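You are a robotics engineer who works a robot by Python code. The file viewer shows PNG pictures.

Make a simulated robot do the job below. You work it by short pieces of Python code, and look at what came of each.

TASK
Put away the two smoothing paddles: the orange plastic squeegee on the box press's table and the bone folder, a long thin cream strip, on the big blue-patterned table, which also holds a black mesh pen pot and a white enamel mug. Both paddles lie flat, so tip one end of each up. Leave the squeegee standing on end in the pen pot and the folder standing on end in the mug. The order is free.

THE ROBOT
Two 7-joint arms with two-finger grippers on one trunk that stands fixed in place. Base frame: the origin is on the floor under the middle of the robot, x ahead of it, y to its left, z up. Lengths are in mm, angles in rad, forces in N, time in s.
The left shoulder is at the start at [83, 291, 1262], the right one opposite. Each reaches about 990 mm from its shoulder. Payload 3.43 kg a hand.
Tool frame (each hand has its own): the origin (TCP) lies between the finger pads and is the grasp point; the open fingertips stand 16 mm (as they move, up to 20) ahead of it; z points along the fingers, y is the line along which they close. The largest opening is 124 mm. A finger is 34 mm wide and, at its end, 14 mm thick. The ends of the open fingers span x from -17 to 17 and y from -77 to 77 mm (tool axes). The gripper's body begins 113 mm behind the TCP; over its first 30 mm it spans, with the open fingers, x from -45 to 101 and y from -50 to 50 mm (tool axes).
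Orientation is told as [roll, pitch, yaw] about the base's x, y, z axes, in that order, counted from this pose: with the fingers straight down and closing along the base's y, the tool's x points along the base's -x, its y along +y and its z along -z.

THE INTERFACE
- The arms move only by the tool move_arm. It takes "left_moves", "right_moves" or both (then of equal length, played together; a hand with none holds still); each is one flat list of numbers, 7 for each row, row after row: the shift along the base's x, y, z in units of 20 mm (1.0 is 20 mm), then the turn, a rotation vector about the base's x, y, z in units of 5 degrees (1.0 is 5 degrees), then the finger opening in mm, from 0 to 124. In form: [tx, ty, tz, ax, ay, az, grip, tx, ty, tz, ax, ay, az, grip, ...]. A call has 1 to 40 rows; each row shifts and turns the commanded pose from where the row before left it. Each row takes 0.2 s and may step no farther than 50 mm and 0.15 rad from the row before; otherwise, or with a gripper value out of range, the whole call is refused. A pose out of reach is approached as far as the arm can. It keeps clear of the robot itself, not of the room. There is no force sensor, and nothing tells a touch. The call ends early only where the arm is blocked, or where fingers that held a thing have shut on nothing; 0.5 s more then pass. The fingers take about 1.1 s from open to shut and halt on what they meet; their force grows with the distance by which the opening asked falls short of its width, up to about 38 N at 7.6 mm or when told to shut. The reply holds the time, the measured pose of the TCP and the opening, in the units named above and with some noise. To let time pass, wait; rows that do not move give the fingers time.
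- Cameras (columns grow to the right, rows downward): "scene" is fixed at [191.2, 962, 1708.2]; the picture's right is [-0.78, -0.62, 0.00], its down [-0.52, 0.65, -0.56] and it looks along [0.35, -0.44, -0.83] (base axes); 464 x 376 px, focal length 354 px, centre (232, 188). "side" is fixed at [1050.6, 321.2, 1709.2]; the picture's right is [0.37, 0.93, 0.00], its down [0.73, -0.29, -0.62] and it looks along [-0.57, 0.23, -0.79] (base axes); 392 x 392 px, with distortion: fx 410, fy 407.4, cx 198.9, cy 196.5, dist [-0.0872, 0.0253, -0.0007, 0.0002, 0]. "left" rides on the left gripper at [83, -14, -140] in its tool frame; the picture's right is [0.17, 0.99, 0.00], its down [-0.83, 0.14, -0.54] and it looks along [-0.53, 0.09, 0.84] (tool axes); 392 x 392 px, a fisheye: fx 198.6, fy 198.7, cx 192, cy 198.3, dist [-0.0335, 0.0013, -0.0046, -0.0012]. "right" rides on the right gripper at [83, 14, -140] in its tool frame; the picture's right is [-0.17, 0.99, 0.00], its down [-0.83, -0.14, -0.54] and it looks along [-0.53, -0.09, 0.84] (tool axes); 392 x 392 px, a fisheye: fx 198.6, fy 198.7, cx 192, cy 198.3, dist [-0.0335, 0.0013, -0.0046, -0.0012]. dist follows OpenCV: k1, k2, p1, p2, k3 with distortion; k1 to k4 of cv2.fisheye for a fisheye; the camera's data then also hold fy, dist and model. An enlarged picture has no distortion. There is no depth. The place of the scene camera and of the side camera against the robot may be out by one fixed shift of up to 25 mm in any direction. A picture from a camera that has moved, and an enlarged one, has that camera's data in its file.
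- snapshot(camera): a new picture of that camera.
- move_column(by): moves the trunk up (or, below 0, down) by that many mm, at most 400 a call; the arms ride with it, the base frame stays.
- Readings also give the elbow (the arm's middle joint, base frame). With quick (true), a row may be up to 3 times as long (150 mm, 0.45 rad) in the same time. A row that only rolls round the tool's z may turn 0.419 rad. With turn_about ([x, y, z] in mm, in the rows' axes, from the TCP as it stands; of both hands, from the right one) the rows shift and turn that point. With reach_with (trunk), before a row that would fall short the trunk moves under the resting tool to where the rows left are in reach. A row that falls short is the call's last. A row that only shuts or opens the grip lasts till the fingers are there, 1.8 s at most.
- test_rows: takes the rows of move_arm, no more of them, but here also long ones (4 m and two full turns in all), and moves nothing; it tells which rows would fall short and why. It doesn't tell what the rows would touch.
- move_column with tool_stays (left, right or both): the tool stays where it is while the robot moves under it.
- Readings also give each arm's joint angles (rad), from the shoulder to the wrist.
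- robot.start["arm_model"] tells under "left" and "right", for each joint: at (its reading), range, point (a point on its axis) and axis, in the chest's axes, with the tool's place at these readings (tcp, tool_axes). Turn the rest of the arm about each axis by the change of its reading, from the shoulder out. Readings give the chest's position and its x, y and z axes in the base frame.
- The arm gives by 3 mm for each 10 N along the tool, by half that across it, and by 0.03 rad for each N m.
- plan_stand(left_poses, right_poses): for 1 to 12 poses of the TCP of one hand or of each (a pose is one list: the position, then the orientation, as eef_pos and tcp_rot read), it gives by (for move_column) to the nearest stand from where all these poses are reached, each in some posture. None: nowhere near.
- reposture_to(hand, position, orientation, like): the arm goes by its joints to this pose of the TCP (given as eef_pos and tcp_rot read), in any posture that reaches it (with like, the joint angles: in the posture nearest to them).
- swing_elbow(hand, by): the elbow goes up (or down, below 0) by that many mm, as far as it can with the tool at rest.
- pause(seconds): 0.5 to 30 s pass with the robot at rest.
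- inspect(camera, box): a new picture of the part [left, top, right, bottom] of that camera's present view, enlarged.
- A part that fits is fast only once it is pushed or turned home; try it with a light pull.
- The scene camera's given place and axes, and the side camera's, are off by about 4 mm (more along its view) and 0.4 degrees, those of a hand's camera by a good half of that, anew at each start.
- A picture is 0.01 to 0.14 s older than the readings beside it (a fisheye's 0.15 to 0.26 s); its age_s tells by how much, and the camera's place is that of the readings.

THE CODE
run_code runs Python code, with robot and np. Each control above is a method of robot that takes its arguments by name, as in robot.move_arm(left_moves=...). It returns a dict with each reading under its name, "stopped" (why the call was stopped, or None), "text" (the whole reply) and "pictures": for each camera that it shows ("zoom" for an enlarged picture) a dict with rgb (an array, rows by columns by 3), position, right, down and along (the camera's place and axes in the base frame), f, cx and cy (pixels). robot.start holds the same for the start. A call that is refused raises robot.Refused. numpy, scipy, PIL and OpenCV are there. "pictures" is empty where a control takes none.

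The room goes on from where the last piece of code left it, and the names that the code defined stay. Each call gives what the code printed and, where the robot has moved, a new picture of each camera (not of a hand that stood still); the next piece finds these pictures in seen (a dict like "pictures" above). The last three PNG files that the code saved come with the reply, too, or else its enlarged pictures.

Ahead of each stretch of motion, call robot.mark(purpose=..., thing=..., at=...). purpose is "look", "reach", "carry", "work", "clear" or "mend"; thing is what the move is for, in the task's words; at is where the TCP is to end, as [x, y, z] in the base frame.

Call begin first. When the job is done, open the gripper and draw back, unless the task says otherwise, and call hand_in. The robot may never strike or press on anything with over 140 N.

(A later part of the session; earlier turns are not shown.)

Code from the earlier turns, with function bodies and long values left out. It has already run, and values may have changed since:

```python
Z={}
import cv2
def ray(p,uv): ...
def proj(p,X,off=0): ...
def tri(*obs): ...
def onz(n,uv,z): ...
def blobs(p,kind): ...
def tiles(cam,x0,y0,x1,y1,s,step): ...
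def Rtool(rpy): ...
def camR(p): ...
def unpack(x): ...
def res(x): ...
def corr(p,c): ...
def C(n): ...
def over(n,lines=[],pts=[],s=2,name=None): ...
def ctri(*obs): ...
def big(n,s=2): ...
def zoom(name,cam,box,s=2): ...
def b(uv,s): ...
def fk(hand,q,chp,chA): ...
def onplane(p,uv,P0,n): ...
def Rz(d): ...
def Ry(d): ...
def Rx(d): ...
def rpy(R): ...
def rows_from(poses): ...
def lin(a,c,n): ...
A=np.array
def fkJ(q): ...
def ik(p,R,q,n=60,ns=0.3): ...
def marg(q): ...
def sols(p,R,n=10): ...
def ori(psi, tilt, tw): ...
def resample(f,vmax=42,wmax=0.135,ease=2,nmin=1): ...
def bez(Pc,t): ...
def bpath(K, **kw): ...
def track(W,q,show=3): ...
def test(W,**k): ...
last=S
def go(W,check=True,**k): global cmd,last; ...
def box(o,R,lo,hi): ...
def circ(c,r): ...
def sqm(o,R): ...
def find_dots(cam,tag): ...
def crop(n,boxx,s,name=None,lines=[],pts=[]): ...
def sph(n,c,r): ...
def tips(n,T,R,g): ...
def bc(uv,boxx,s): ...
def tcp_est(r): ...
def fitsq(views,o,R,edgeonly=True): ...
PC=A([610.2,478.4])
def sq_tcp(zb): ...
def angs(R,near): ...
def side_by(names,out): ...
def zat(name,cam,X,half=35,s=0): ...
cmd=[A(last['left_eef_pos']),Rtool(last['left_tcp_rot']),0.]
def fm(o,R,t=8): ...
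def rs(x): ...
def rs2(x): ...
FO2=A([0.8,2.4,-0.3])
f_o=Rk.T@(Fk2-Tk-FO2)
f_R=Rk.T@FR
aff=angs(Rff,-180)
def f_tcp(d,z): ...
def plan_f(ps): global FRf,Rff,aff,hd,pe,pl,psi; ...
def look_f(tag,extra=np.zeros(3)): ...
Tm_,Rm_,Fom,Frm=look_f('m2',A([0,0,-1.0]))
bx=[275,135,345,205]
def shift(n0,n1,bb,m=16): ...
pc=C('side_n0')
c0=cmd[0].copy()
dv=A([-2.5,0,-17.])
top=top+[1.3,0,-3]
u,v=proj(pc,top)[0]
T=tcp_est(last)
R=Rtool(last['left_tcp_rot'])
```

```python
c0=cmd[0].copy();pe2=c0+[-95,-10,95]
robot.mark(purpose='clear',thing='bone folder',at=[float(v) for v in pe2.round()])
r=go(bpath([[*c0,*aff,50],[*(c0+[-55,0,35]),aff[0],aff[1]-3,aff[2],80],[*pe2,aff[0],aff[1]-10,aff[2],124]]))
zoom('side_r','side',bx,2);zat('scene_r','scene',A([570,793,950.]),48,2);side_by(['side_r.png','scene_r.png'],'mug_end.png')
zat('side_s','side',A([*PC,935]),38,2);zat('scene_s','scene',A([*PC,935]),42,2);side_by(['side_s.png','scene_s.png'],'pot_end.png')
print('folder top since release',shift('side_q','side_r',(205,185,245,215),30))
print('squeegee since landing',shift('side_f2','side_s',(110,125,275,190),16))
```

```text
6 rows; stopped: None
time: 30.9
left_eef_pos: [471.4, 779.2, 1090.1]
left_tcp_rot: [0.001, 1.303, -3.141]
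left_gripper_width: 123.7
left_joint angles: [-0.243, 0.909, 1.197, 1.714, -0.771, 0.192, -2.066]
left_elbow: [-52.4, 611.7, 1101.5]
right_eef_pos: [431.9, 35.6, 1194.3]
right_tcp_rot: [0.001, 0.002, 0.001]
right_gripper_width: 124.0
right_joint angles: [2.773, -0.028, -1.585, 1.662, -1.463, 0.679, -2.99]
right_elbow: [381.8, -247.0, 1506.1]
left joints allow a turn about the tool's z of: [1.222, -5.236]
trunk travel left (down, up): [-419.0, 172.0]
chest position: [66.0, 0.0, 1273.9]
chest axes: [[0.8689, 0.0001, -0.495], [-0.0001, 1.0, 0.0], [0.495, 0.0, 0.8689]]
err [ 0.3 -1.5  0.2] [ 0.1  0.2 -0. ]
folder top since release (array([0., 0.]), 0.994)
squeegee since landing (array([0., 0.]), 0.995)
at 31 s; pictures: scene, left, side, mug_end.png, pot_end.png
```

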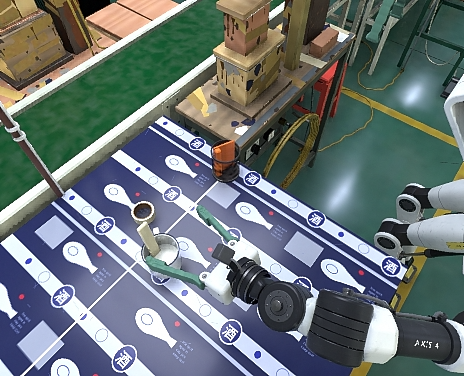

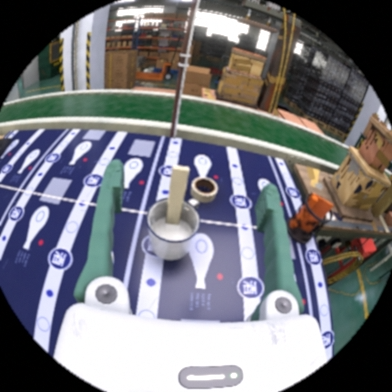

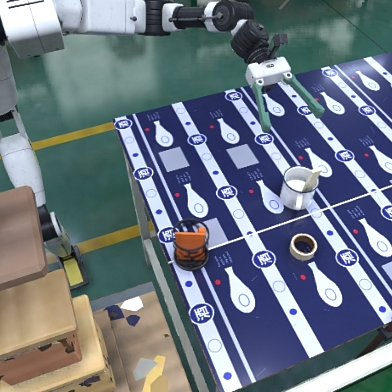

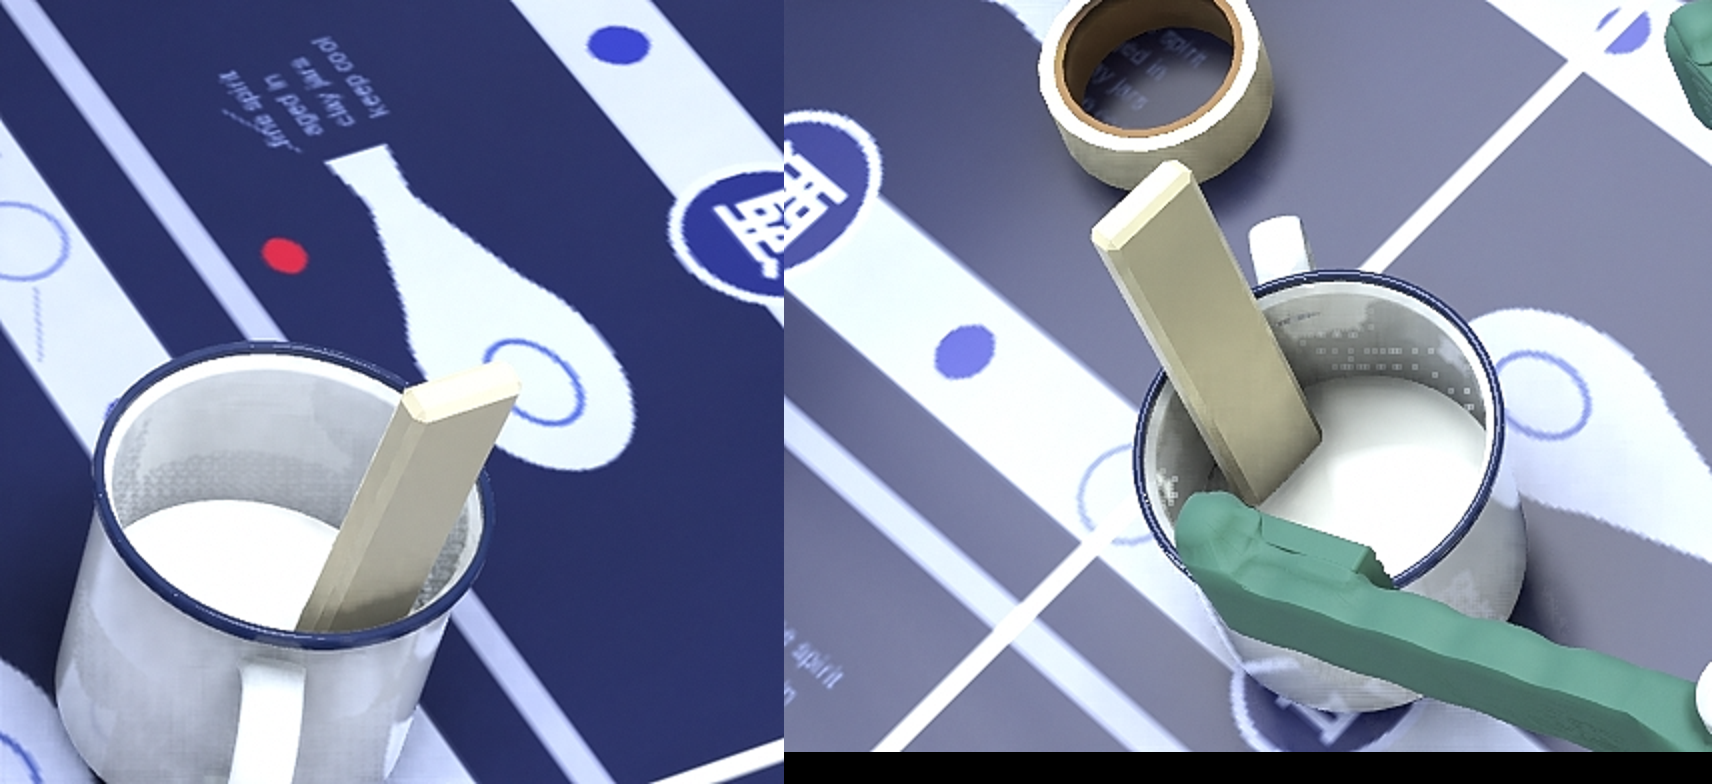

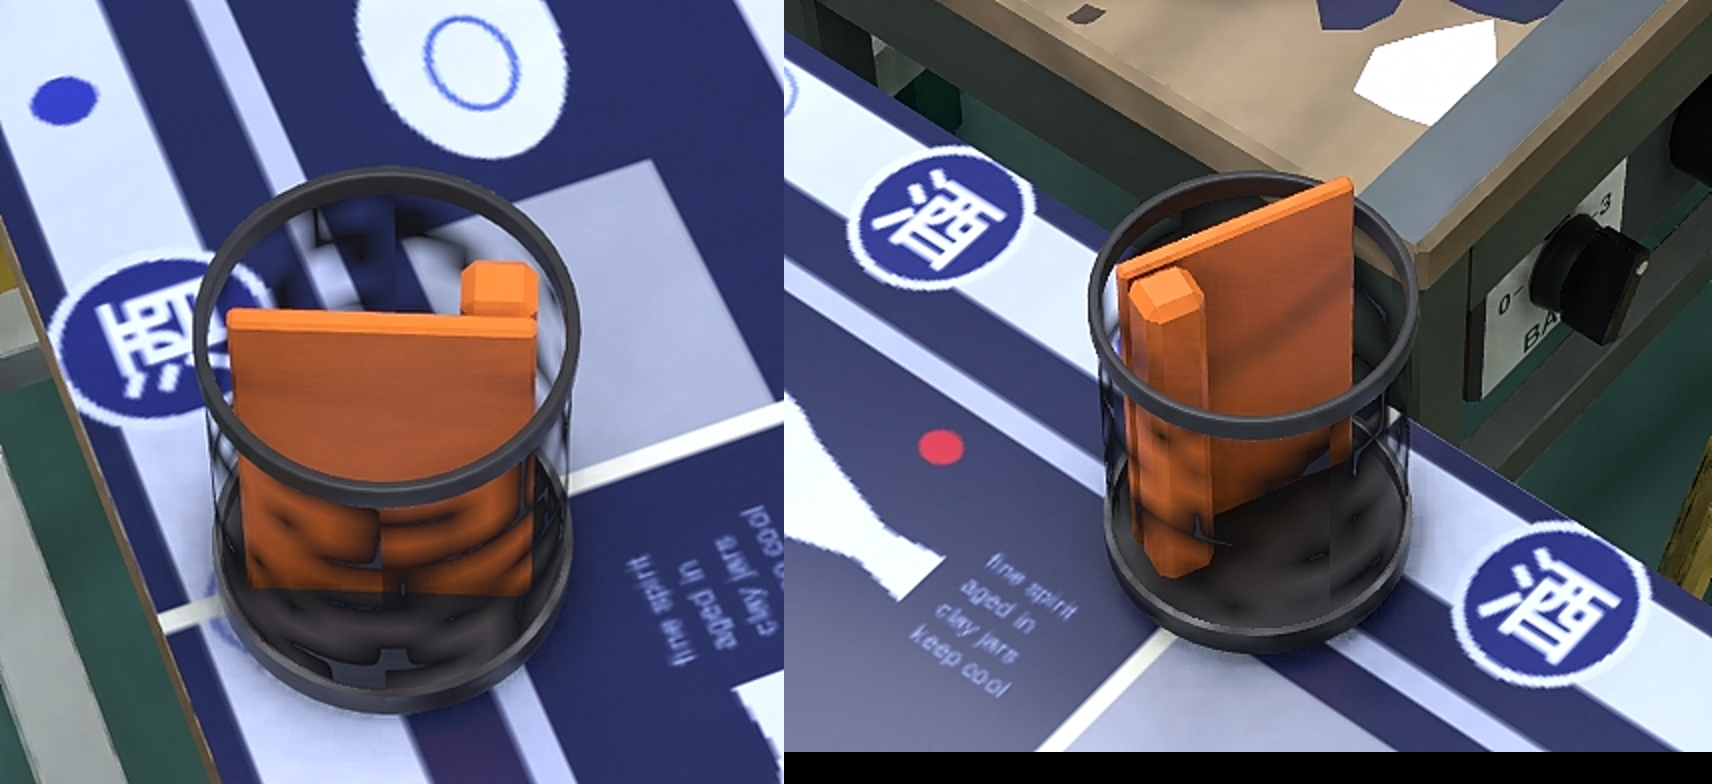

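Request:
hand_in()

```text
Handed in.
```

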